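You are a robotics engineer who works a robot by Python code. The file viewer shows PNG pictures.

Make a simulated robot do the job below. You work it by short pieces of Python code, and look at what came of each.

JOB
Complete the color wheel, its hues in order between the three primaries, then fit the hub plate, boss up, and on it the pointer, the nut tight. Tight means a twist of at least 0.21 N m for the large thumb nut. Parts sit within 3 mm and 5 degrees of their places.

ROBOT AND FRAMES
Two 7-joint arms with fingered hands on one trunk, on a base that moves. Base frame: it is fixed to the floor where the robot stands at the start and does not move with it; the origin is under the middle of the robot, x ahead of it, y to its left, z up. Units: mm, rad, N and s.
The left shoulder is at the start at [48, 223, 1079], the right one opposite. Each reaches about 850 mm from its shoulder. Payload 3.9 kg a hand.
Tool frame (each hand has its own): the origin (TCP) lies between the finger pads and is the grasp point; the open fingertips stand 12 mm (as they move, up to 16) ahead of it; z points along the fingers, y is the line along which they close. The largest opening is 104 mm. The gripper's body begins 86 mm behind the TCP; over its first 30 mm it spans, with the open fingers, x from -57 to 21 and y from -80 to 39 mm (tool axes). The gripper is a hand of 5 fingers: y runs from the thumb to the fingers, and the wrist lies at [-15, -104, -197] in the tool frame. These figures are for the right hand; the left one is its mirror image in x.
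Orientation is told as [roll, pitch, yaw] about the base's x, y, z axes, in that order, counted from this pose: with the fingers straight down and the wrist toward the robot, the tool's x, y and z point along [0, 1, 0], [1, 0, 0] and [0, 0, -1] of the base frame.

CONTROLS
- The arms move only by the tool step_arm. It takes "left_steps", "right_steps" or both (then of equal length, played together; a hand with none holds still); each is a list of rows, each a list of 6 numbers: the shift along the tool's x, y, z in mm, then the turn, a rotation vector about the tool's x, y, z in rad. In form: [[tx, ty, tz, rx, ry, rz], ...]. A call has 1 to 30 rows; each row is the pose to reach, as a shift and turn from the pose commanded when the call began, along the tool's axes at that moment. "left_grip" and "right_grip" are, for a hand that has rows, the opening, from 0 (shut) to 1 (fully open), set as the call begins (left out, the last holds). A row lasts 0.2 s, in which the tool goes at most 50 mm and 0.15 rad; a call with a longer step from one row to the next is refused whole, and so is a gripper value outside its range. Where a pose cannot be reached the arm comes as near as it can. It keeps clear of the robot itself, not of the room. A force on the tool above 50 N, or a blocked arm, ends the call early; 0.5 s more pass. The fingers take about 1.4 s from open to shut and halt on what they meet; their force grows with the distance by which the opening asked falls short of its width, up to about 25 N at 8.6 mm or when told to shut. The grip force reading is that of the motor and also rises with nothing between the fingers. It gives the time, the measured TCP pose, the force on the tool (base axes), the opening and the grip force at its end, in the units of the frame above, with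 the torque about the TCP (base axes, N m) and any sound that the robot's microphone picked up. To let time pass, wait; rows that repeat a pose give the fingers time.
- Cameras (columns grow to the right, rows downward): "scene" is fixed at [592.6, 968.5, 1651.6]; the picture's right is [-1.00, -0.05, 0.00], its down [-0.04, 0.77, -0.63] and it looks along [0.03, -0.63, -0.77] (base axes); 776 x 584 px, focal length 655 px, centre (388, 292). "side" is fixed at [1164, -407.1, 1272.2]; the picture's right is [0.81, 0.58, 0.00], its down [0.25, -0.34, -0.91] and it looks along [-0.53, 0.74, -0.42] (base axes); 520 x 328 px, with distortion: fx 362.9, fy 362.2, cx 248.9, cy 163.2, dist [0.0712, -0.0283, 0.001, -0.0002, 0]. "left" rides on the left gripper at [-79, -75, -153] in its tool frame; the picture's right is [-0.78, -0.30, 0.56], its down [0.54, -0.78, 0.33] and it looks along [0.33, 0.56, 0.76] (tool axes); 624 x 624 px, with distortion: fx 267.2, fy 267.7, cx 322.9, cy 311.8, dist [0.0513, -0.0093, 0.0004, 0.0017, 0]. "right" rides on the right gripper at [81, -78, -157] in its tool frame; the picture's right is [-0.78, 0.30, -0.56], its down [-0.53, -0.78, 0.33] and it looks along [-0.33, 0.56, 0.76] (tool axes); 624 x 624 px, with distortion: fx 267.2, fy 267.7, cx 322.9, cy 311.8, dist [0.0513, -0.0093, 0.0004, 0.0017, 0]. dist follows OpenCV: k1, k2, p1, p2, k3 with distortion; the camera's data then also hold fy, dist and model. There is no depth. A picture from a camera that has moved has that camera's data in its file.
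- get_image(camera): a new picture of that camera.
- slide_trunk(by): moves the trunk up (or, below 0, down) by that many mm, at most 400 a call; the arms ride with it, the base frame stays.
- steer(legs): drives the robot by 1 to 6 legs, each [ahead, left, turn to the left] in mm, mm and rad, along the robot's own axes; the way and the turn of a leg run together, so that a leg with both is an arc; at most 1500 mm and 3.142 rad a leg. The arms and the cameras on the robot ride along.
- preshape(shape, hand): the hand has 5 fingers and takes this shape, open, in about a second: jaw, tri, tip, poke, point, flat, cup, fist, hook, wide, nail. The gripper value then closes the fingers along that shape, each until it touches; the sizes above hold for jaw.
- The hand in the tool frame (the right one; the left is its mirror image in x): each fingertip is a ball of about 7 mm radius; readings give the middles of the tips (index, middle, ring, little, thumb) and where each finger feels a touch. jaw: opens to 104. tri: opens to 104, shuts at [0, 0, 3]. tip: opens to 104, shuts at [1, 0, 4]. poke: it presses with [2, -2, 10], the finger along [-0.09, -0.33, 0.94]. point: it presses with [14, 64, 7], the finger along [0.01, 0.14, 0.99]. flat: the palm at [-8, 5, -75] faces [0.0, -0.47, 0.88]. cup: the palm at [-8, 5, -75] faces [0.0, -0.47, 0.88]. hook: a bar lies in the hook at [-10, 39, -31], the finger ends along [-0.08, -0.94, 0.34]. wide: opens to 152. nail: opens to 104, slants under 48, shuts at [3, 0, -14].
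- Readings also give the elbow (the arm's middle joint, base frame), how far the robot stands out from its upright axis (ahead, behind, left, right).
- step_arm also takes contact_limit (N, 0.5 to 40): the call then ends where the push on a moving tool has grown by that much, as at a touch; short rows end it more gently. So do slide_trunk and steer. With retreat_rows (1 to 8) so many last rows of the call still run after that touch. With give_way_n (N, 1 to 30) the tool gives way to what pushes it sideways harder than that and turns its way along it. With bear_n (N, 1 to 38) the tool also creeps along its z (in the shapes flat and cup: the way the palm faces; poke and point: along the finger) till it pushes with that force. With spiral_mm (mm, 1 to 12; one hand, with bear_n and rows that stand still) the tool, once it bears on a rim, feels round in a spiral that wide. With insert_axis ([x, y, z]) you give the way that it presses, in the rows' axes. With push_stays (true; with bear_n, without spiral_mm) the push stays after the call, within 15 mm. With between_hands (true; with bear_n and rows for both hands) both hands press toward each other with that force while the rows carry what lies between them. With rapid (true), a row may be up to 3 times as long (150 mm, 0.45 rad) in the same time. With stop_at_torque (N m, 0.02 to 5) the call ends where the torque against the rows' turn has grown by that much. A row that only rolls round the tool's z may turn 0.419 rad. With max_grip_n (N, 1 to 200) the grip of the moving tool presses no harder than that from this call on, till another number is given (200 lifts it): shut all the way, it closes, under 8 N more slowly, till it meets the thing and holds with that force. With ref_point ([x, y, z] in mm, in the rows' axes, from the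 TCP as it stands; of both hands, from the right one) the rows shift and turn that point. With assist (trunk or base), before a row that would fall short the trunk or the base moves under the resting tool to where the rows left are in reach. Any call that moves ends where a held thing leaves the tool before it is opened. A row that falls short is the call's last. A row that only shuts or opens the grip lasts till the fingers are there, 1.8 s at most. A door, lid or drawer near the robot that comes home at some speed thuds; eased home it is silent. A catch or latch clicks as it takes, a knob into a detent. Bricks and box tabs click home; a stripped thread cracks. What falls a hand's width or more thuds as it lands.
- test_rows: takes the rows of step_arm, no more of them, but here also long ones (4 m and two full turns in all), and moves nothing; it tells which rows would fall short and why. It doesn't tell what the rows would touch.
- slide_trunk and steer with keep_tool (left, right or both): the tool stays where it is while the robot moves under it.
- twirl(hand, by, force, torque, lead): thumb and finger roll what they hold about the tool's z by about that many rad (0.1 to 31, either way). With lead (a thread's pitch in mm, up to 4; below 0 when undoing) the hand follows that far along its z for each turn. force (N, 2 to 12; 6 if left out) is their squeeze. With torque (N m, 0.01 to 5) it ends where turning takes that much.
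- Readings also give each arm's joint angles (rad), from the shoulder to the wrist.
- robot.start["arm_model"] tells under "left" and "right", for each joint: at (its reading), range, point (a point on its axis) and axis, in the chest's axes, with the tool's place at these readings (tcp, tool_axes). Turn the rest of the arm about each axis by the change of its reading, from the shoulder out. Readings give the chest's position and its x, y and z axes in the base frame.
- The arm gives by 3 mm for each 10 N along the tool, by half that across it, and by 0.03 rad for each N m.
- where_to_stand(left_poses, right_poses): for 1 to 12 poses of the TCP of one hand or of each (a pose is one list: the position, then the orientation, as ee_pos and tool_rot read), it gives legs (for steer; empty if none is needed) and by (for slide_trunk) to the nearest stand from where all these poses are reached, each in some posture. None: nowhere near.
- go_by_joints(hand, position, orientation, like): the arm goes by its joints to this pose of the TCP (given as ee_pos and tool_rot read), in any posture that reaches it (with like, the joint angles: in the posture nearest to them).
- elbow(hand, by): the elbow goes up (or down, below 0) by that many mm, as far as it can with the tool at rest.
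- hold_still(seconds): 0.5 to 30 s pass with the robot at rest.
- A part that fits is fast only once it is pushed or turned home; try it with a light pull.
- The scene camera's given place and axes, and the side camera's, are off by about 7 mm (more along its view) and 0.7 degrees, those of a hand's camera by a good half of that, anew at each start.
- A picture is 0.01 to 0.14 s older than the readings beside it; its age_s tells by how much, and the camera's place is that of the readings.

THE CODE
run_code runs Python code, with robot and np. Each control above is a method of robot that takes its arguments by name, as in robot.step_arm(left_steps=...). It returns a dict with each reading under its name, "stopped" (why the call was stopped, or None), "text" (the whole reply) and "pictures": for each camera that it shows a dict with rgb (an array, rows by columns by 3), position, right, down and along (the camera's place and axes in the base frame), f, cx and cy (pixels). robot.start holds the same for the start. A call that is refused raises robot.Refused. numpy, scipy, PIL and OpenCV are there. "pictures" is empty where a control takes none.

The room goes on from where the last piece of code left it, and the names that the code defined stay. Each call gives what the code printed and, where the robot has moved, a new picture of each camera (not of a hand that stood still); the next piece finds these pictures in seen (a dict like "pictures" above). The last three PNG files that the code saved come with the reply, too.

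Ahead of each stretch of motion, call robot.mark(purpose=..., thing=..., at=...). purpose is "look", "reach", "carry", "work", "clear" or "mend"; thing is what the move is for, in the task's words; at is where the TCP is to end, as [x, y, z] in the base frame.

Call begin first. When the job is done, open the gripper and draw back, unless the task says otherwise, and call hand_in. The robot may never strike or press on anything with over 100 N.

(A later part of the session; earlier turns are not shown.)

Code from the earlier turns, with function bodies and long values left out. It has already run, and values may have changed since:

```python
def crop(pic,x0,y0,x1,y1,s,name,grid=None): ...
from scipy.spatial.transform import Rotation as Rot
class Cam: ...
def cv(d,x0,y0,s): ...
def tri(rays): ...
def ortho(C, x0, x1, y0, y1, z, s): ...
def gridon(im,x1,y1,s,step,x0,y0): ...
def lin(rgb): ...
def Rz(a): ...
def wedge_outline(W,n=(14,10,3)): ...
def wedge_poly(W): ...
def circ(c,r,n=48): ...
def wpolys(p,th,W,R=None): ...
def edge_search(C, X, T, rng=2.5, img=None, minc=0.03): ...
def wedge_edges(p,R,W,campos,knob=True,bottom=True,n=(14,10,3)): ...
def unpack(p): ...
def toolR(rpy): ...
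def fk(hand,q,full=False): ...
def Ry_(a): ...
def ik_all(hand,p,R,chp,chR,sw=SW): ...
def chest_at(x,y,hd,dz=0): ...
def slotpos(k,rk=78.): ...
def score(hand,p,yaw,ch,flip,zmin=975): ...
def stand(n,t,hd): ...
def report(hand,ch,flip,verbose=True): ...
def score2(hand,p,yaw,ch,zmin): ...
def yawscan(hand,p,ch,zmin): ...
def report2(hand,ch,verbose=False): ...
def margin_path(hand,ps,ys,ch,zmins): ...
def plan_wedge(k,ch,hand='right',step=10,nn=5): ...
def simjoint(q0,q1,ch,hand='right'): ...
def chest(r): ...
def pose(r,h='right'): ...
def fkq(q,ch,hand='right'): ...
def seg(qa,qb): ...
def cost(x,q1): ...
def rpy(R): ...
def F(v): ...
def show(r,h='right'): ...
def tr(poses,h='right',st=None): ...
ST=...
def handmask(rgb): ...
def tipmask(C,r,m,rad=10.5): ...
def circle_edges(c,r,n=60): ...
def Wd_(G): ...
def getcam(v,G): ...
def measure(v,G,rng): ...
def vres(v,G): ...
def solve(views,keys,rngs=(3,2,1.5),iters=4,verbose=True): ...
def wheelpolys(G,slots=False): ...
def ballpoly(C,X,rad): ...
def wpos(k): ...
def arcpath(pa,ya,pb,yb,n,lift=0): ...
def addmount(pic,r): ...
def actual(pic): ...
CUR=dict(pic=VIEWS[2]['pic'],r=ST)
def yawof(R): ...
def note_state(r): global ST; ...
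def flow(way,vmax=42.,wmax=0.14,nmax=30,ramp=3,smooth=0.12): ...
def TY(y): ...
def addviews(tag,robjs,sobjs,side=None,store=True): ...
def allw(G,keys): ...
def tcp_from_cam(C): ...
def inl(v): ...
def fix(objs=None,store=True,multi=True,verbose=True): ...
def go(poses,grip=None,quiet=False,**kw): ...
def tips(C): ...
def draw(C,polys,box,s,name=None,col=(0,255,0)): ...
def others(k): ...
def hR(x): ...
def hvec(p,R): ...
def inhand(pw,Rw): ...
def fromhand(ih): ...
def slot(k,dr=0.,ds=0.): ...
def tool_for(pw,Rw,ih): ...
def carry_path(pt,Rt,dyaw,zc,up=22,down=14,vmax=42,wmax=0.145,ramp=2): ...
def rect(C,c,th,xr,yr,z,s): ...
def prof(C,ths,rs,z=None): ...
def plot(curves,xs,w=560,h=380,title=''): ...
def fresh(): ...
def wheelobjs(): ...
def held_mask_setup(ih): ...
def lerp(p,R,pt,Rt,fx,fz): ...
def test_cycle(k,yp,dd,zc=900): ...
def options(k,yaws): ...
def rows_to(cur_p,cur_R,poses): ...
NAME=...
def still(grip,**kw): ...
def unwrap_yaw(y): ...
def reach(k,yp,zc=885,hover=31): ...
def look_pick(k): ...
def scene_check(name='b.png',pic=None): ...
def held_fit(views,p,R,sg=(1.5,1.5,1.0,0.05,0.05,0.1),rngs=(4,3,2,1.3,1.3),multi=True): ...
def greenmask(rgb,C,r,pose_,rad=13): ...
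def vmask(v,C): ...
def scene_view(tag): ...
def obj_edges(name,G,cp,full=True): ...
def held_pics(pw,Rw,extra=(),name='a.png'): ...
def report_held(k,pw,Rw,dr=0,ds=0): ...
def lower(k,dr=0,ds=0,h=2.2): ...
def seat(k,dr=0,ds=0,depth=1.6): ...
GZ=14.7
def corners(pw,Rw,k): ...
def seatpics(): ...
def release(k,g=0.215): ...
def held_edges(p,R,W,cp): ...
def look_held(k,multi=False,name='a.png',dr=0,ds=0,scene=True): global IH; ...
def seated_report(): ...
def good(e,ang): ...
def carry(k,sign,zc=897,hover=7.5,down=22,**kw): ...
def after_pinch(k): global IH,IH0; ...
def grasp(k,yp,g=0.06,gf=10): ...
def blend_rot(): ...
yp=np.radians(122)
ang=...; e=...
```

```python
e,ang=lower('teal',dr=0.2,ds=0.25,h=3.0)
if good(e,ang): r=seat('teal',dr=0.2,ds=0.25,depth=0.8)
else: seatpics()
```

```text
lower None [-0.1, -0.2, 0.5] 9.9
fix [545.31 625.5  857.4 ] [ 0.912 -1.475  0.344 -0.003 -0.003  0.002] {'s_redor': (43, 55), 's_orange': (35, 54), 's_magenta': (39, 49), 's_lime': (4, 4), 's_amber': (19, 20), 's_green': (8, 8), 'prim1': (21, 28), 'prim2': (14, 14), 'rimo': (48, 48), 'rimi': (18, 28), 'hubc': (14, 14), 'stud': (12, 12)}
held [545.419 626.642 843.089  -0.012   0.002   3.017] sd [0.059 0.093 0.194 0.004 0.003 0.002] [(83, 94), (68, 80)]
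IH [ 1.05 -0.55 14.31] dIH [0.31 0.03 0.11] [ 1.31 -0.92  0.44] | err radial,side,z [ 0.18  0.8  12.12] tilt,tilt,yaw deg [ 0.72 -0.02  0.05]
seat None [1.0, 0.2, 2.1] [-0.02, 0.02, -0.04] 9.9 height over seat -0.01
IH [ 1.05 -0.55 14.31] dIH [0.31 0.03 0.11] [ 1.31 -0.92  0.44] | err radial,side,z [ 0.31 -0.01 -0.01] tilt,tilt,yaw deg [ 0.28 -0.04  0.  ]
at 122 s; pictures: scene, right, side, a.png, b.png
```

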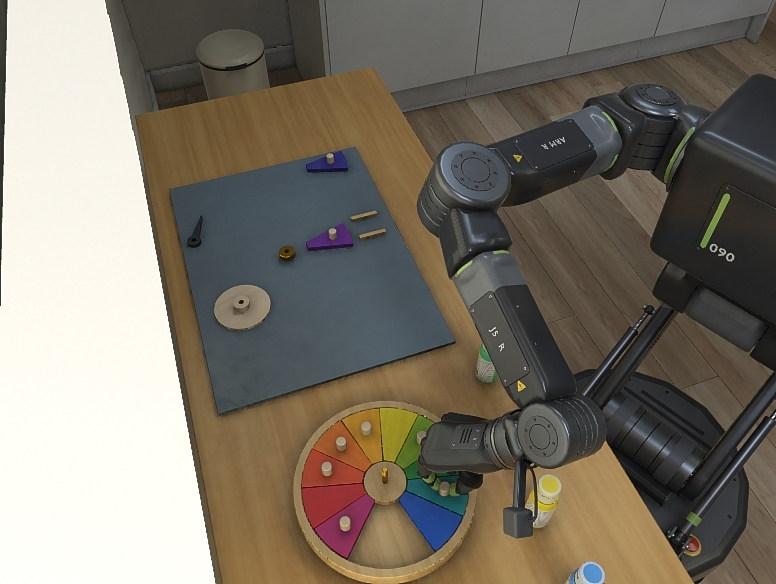

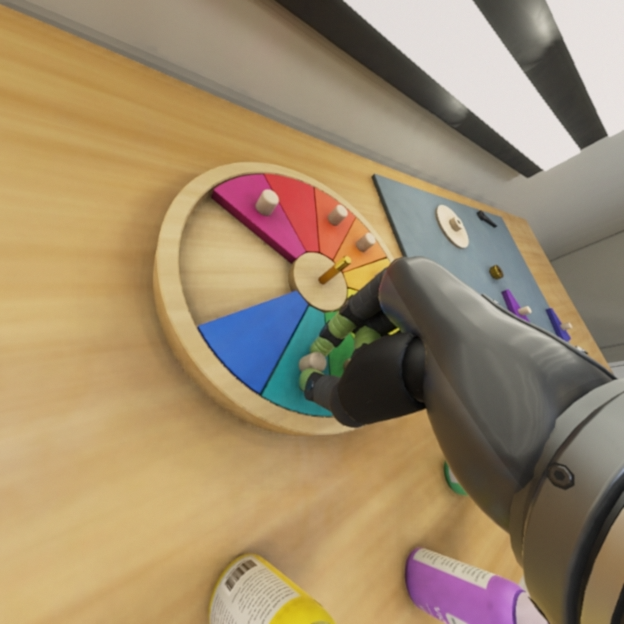

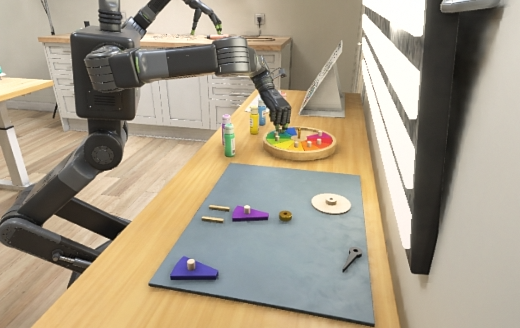

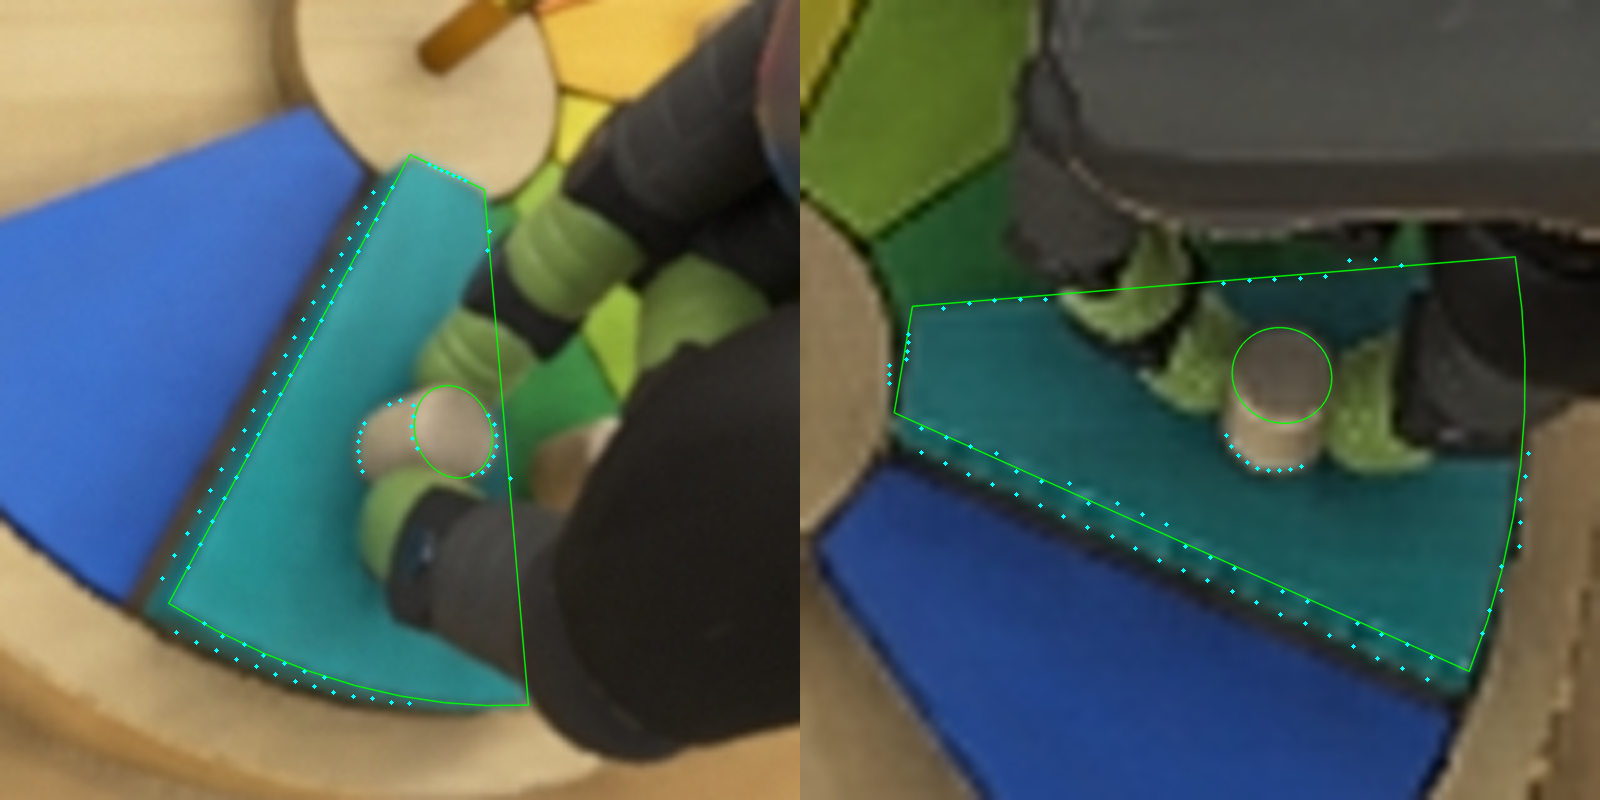

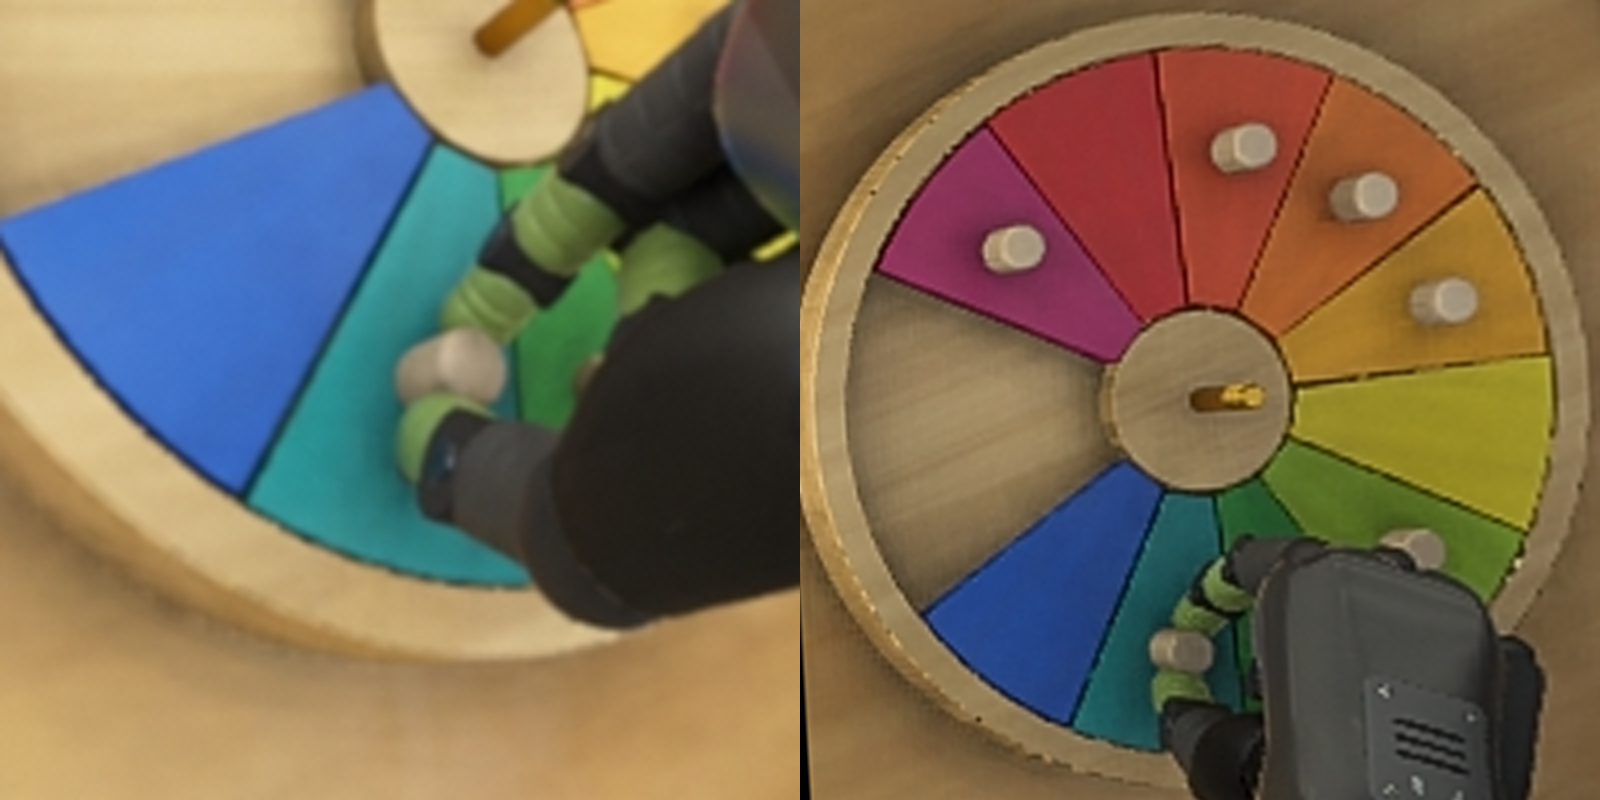

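```python
def reach(k,yp,zc=895,hover=31,up=28):
    a,tha=wpos(k); p,R=CUR['pose']; d=yp-unwrap_yaw(yawof(R))
    path=carry_path(a+[0,0,hover],TY(yp),d,zc,up=up,down=10); s=tr(path); print(len(path),s)
    assert s.startswith('every')
    robot.mark(purpose="reach",thing=NAME[k],at=F(a+[0,0,GZ]))
    return go(path,grip=0.3)
options('violet',(100,112,125)); options('indigo',(65,80))
release('teal'); blend_rot()
yp=np.radians(108); r=reach('violet',yp); ok=look_pick('violet'); scene_check()
```

```text
violet 100 -23 every row is in reach
violet 112 -11 every row is in reach
violet 125 2 every row is in reach
indigo 65 -23 every row is in reach
indigo 80 -8 every row is in reach
open 24.0 [-0.2, -0.1, 0.7] [None, None, None, None, [4.2, -22.9, 12.2]]
18 every row is in reach
stopped: None | t 128.3 pos [743.2, 161.4, 846.0] rot [-0.007, -0.002, 1.882] F [0.3, 0.3, 0.3] M [0.01, -0.02, -0.01] gap 33.8 ff 0.0
   q [2.047, 1.669, -2.0, 1.297, 2.21, -1.401, -1.501] elbow [511.1, -51.9, 1070.8] chest [84.0, 296.3, 1086.6]
   >> right joints allow a turn about the tool's z of: [4.014, -1.745]
fix r51 [ 1.43  -0.333 -1.023 -0.001 -0.001  0.001] tcp [744.31 161.24 847.24] [-0.005 -0.002  1.882] {'w_violet': (42, 46), 's_redor': (40, 52), 's_orange': (36, 50), 's_magenta': (35, 50), 's_lime': (38, 54), 's_amber': (29, 49), 's_green': (25, 51), 's_teal': (29, 49), 'prim0': (28, 28), 'prim1': (5, 24), 'prim2': (13, 28), 'rimo': (56, 67), 'rimi': (46, 48), 'hubc': (11, 17), 'stud': (12, 12)}
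offset from knob [ 1.12  0.01 29.85] inliers (42, 46)
wheel shift [-0.014  0.103  0.     0.003] {'prim0': (28, 28), 'prim1': (16, 28), 'prim2': (28, 28), 'rimo': (60, 71), 'rimi': (30, 48), 'hubc': (23, 23), 'stud': (12, 12)}
   redor [ 0.95 -0.94] -0.02 (54, 58)
   orange [ 1.16 -0.17] 0.83 (53, 58)
   magenta [0.3  0.03] 0.36 (47, 55)
   lime [0.64 0.72] 0.35 (36, 59)
   amber [-0.41 -0.62] -0.72 (46, 55)
   green [0.45 1.06] -0.12 (48, 59)
   teal [1.14 0.76] 0.07 (59, 59)
at 128 s; pictures: scene, right, side, a.png, b.png
```

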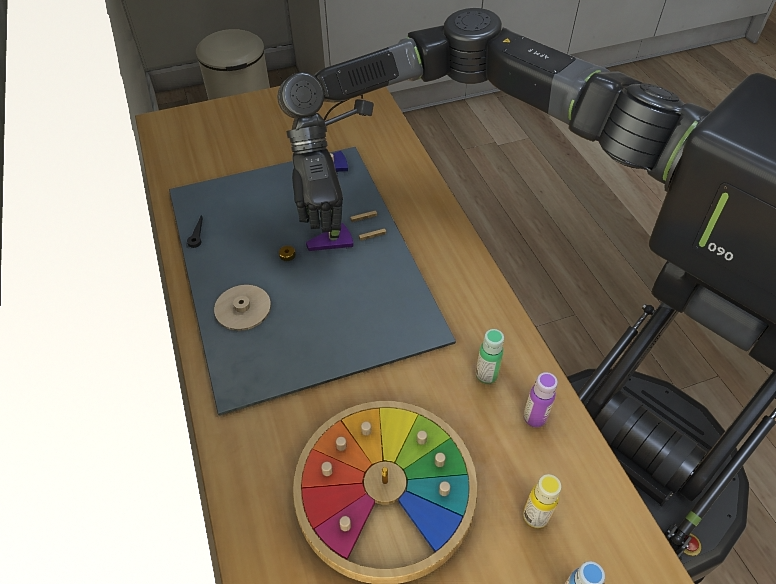

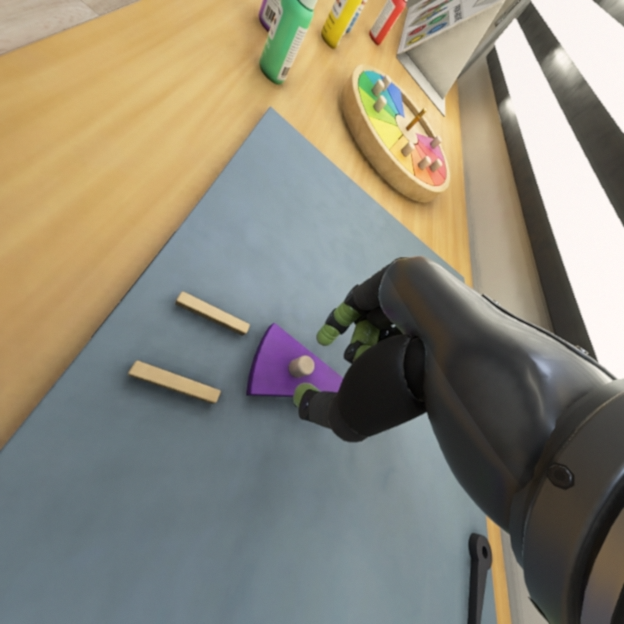

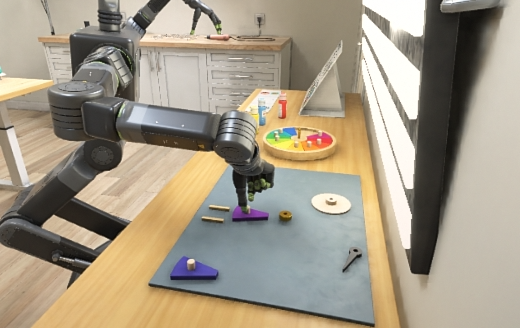

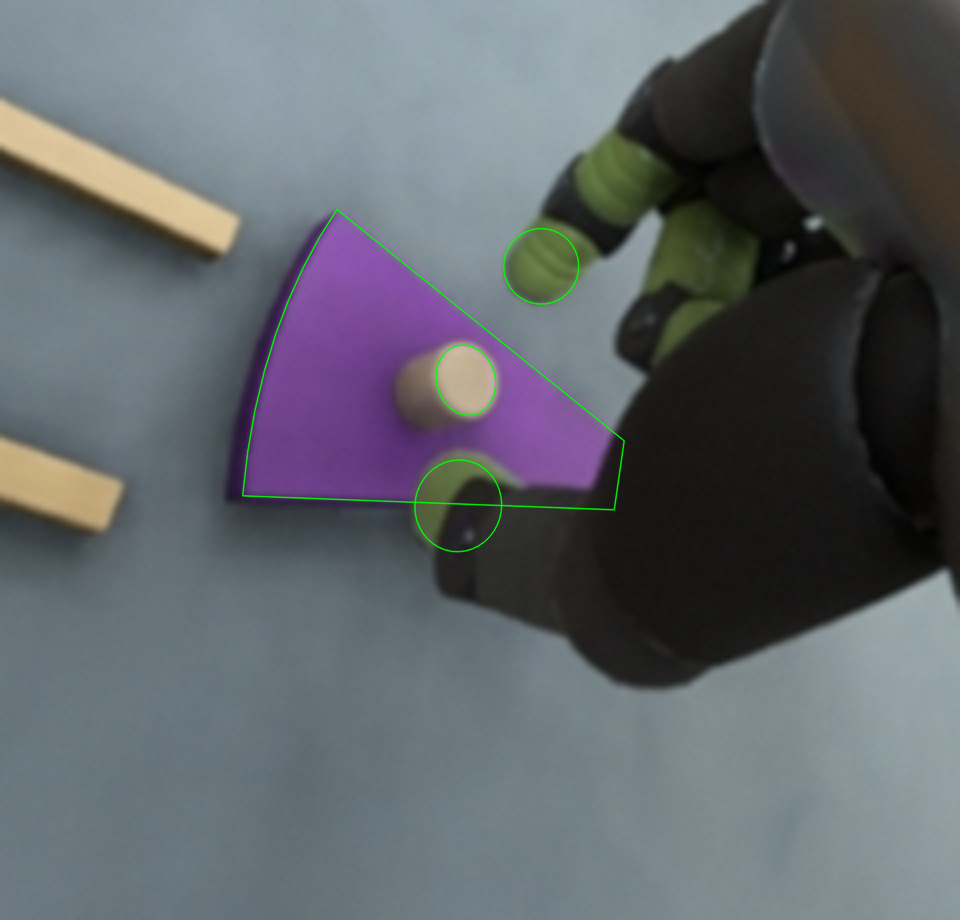

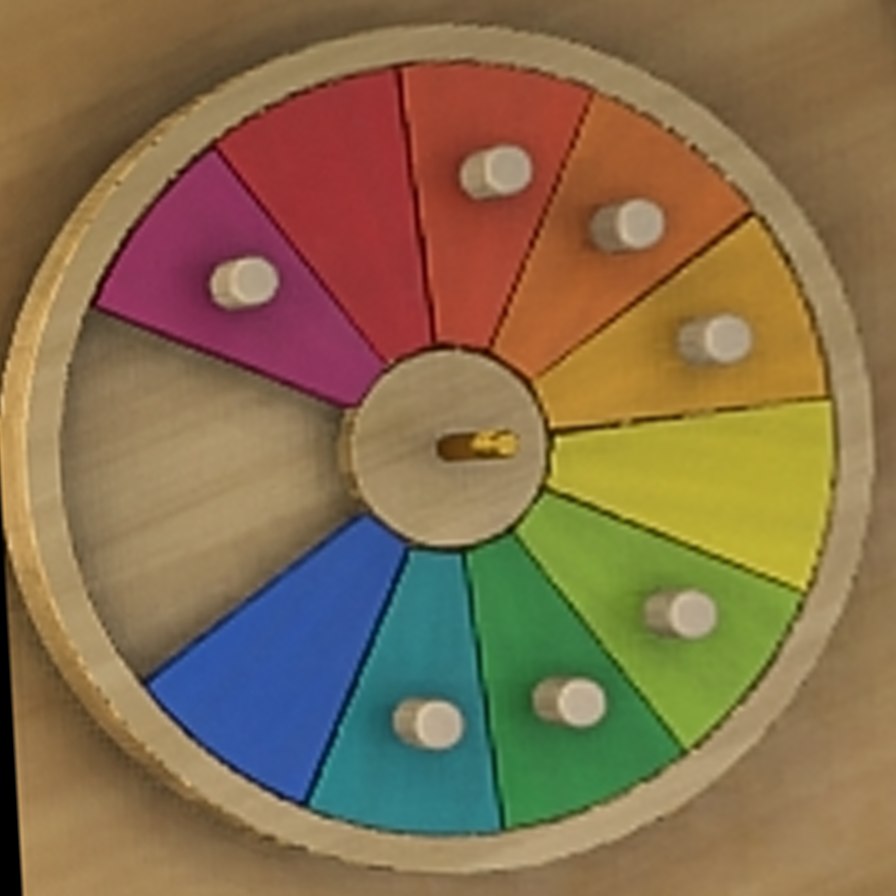

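```python
if grasp('violet',yp): e,ang=carry('violet',-1,zc=912,down=44); seated_report()
```

```text
held [743.153 161.077 817.583  -0.      0.     -2.699] sd [0.056 0.137 0.221 0.001 0.001 0.003] [(72, 88)]
at knob, err [-0.54  0.48 -1.09] (34, 40) None
pinch 11.1 9.6 [0.9, 0.0, -0.5] [[1.4, 6.8, 4.1], None, None, None, [0.5, -6.4, 3.1]]
held [744.735 162.721 816.549  -0.      0.     -2.646] sd [0.068 0.213 0.342 0.001 0.001 0.003] [(55, 66)]
IH0 [-0.58  0.39 15.53] [ 1.54  1.49 -0.83] 3.1
19 -18 every row is in reach
stopped: None | t 135.8 pos [633.1, 694.5, 860.5] rot [0.007, -0.004, -0.307] F [-0.2, 0.5, -1.2] M [0.01, -0.01, 0.0] gap 9.9 ff 10.3
   q [1.77, 0.103, -1.841, 0.855, 1.18, -1.618, 1.902] elbow [502.6, 405.9, 1100.6] chest [83.7, 299.6, 1086.7]
   >> right_touch: [[0.8, 6.4, 4.2], -, -, -, [0.3, -7.1, 2.7]]
   >> right joints allow a turn about the tool's z of: [0.349, -2.618]
fix [634.08 694.14 861.58] [ 1.023  0.156 -0.581 -0.001 -0.002  0.005] {'s_magenta': (16, 21), 's_lime': (26, 39), 's_green': (40, 47), 's_teal': (39, 45), 'prim0': (5, 5), 'prim1': (7, 7), 'prim2': (23, 23), 'rimo': (42, 45), 'rimi': (26, 29)}
held [634.008 694.508 847.233   0.017  -0.009   1.433] sd [0.102 0.117 0.283 0.005 0.008 0.004] [(54, 63), (38, 42)]
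IH [ 0.15 -0.24 14.35] dIH [ 0.73 -0.63 -1.17] [0.15 0.68 0.38] | err radial,side,z [-0.32 -1.24 16.27] tilt,tilt,yaw deg [-0.4  -1.04 -0.66]
   redor [ 0.92 -0.84] 0.14
   orange [ 1.09 -0.1 ] 0.99
   magenta [ 0.83 -0.5 ] 0.28
   lime [0.16 0.42] 0.47
   amber [-0.51 -0.59] -0.56
   green [0.46 0.97] 0.18
   teal [1.68 0.61] 0.04
at 136 s; pictures: scene, right, side, a.png
```

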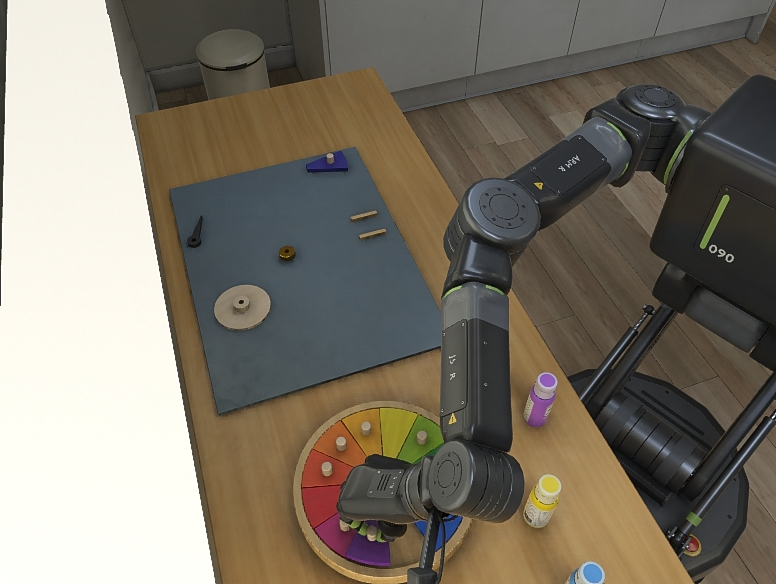

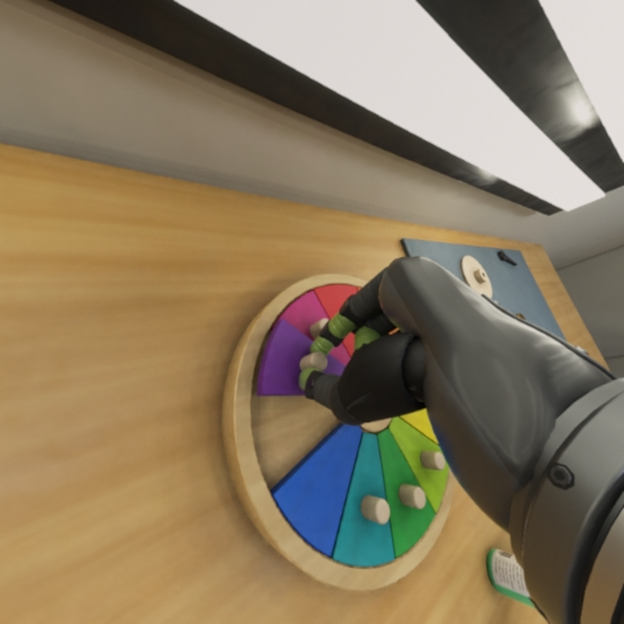

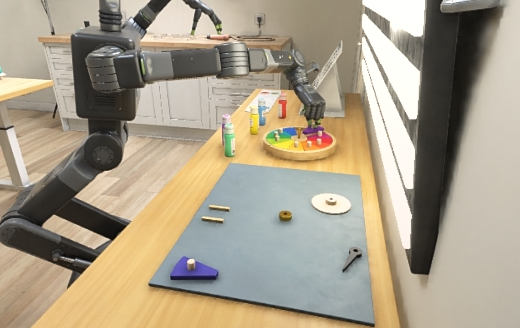

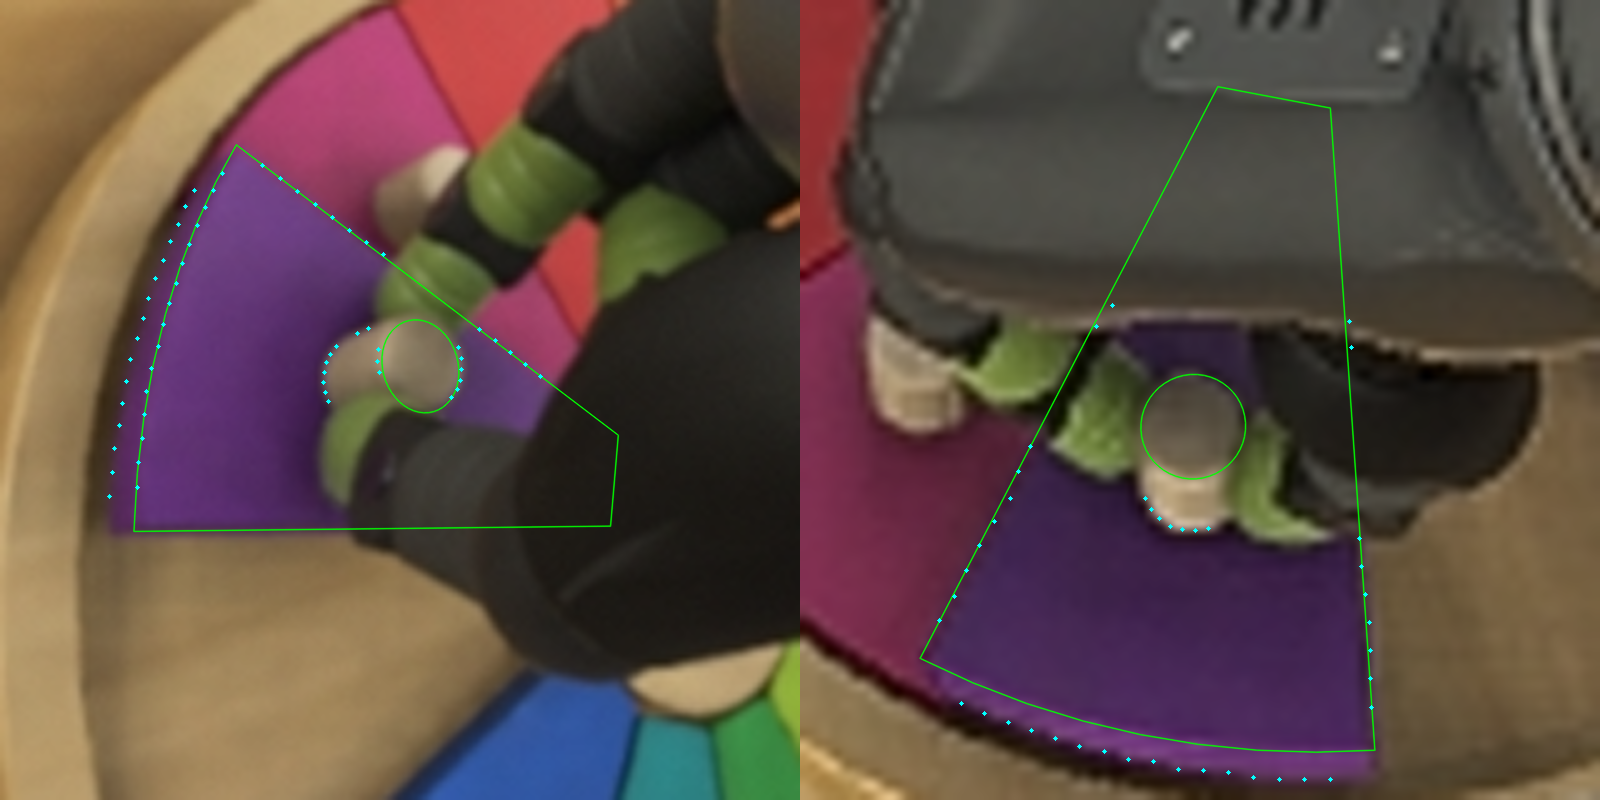

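```python
e,ang=lower('violet',dr=0.45,ds=0.0,h=3.0)
if good(e,ang): r=seat('violet',dr=0.45,ds=0.0,depth=0.7)
else: seatpics()
```

```text
lower None [-0.5, -1.0, -0.5] 10.6
fix [633.24 695.41 857.61] [ 1.709 -0.838  1.117 -0.    -0.003  0.006] {'s_magenta': (16, 18), 's_lime': (27, 39), 's_green': (40, 44), 's_teal': (36, 44), 'prim0': (5, 5), 'prim1': (7, 7), 'prim2': (21, 21), 'rimo': (40, 46), 'rimi': (21, 23)}
held [633.069 695.471 843.337  -0.005   0.002   1.442] sd [0.096 0.098 0.211 0.004 0.005 0.003] [(55, 65), (34, 46)]
IH [ 0.1  -0.21 14.28] dIH [ 0.68 -0.61 -1.25] [0.26 0.37 0.36] | err radial,side,z [ 0.06 -0.12 12.37] tilt,tilt,yaw deg [ 0.05  0.29 -0.17]
seat None [-0.3, -0.1, 0.6] [0.02, -0.02, -0.01] 10.1 height over seat 0.36
IH [ 0.1  -0.21 14.28] dIH [ 0.68 -0.61 -1.25] [0.26 0.37 0.36] | err radial,side,z [-0.29  0.09  0.36] tilt,tilt,yaw deg [ 0.06  0.31 -0.17]
at 138 s; pictures: scene, right, side, a.png, b.png
```

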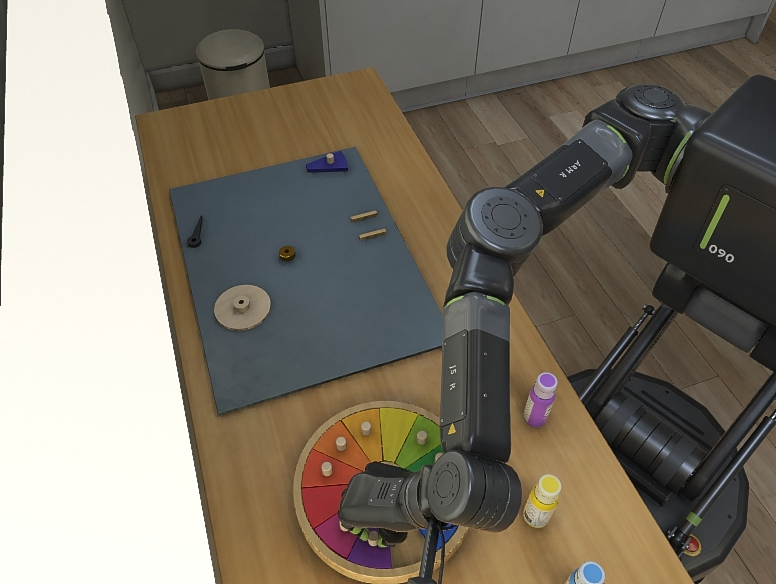

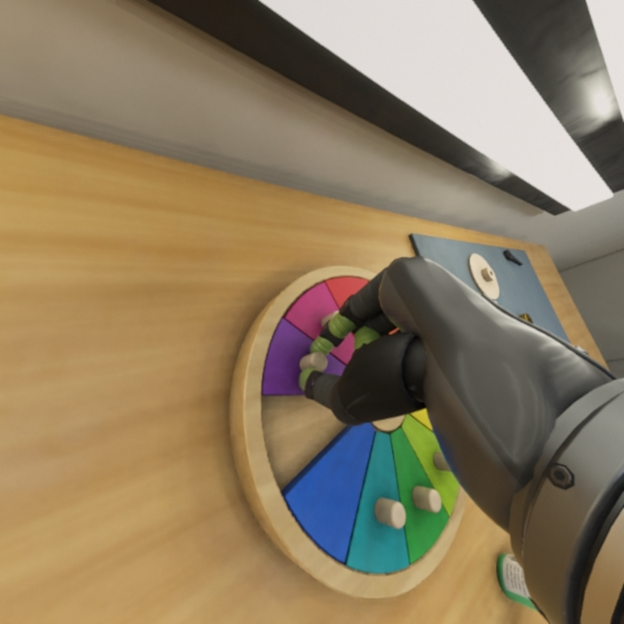

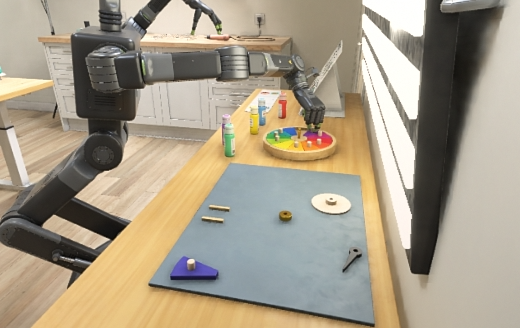

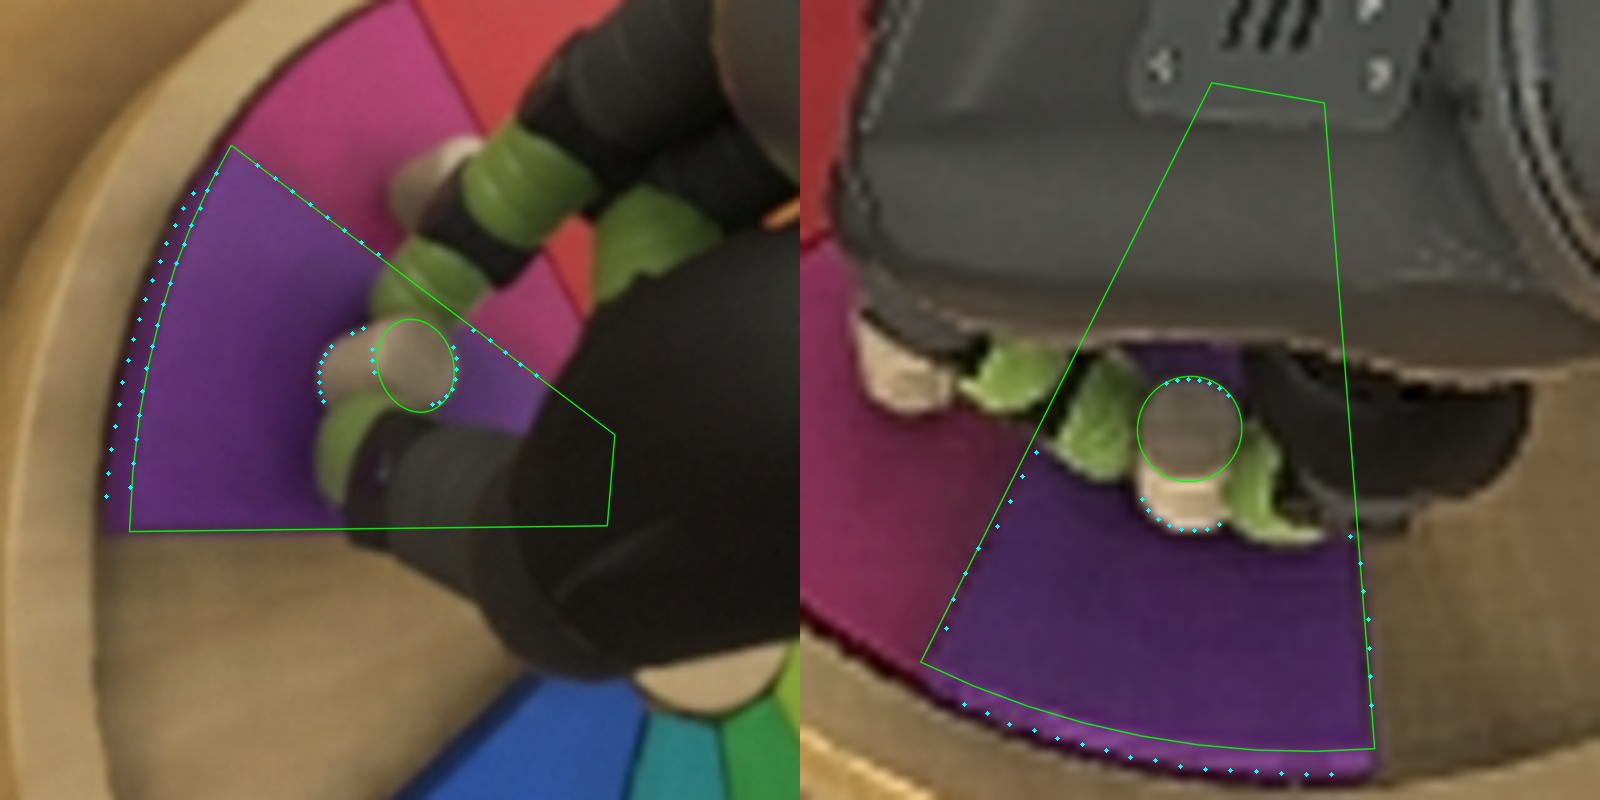

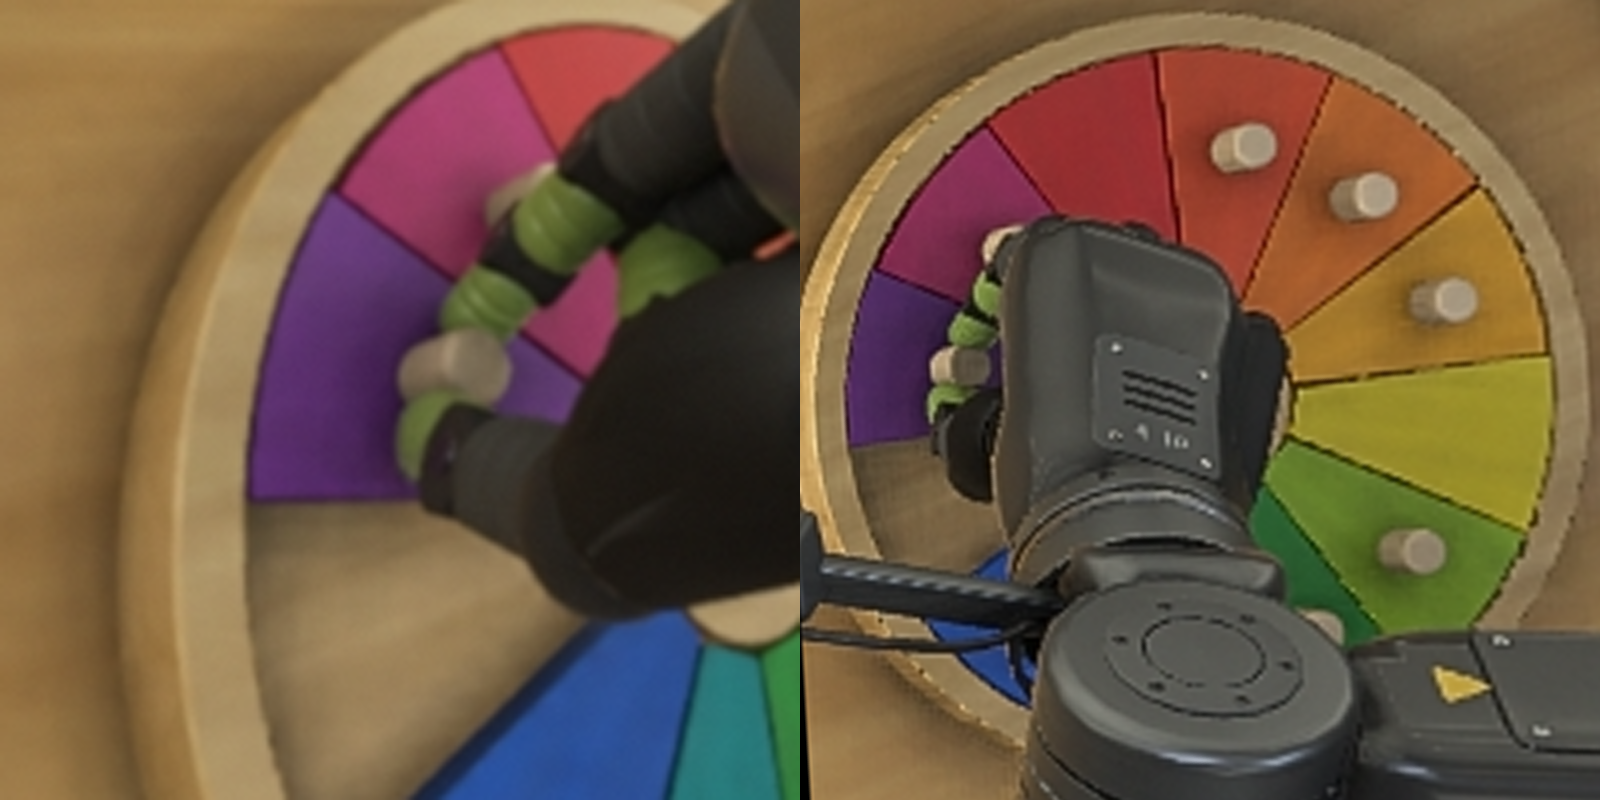

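```python
options('indigo',(58,68,80))
release('violet'); blend_rot()
yp=np.radians(68); r=reach('indigo',yp,zc=902,up=48); ok=look_pick('indigo'); scene_check()
```

```text
indigo 58 -30 every row is in reach
indigo 68 -20 every row is in reach
indigo 80 -8 every row is in reach
open 20.0 [-0.6, -0.2, 0.2] None
21 every row is in reach
stopped: None | t 144.8 pos [771.6, -46.6, 844.2] rot [0.002, -0.003, 1.189] F [-0.5, 0.7, -0.6] M [0.0, -0.01, 0.01] gap 27.6 ff 0.1
   q [2.25, 1.946, -1.848, 0.981, 1.904, -1.482, -1.304] elbow [451.6, -93.2, 1018.1] chest [84.1, 297.0, 1083.4]
   >> right joints allow a turn about the tool's z of: [4.014, -0.524]
fix r57 [ 0.395 -0.396  1.482  0.001  0.001  0.001] tcp [773.78 -46.68 844.92] [ 0.003 -0.006  1.187] {'w_indigo': (37, 45), 'plate': (48, 48)}
offset from knob [ 2.97 -0.86 27.54] inliers (37, 45)
wheel shift [-0.045  0.165  0.     0.003] {'prim0': (28, 28), 'prim1': (14, 28), 'prim2': (28, 28), 'rimo': (70, 71), 'rimi': (35, 48), 'hubc': (23, 23), 'stud': (12, 12)}
   redor [ 0.98 -0.92] -0.08 (55, 58)
   orange [ 1.18 -0.18] 0.72 (50, 58)
   magenta [ 0.55 -0.11] 0.27 (44, 55)
   lime [0.5  0.79] 0.18 (33, 59)
   amber [-0.13 -0.49] -1.04 (44, 56)
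   green [0.65 1.22] 0.12 (54, 58)
   teal [1.1 0.8] 0.03 (59, 59)
   violet [0.66 0.23] -0.62 (50, 57)
at 145 s; pictures: scene, right, left, side, a.png, b.png
```

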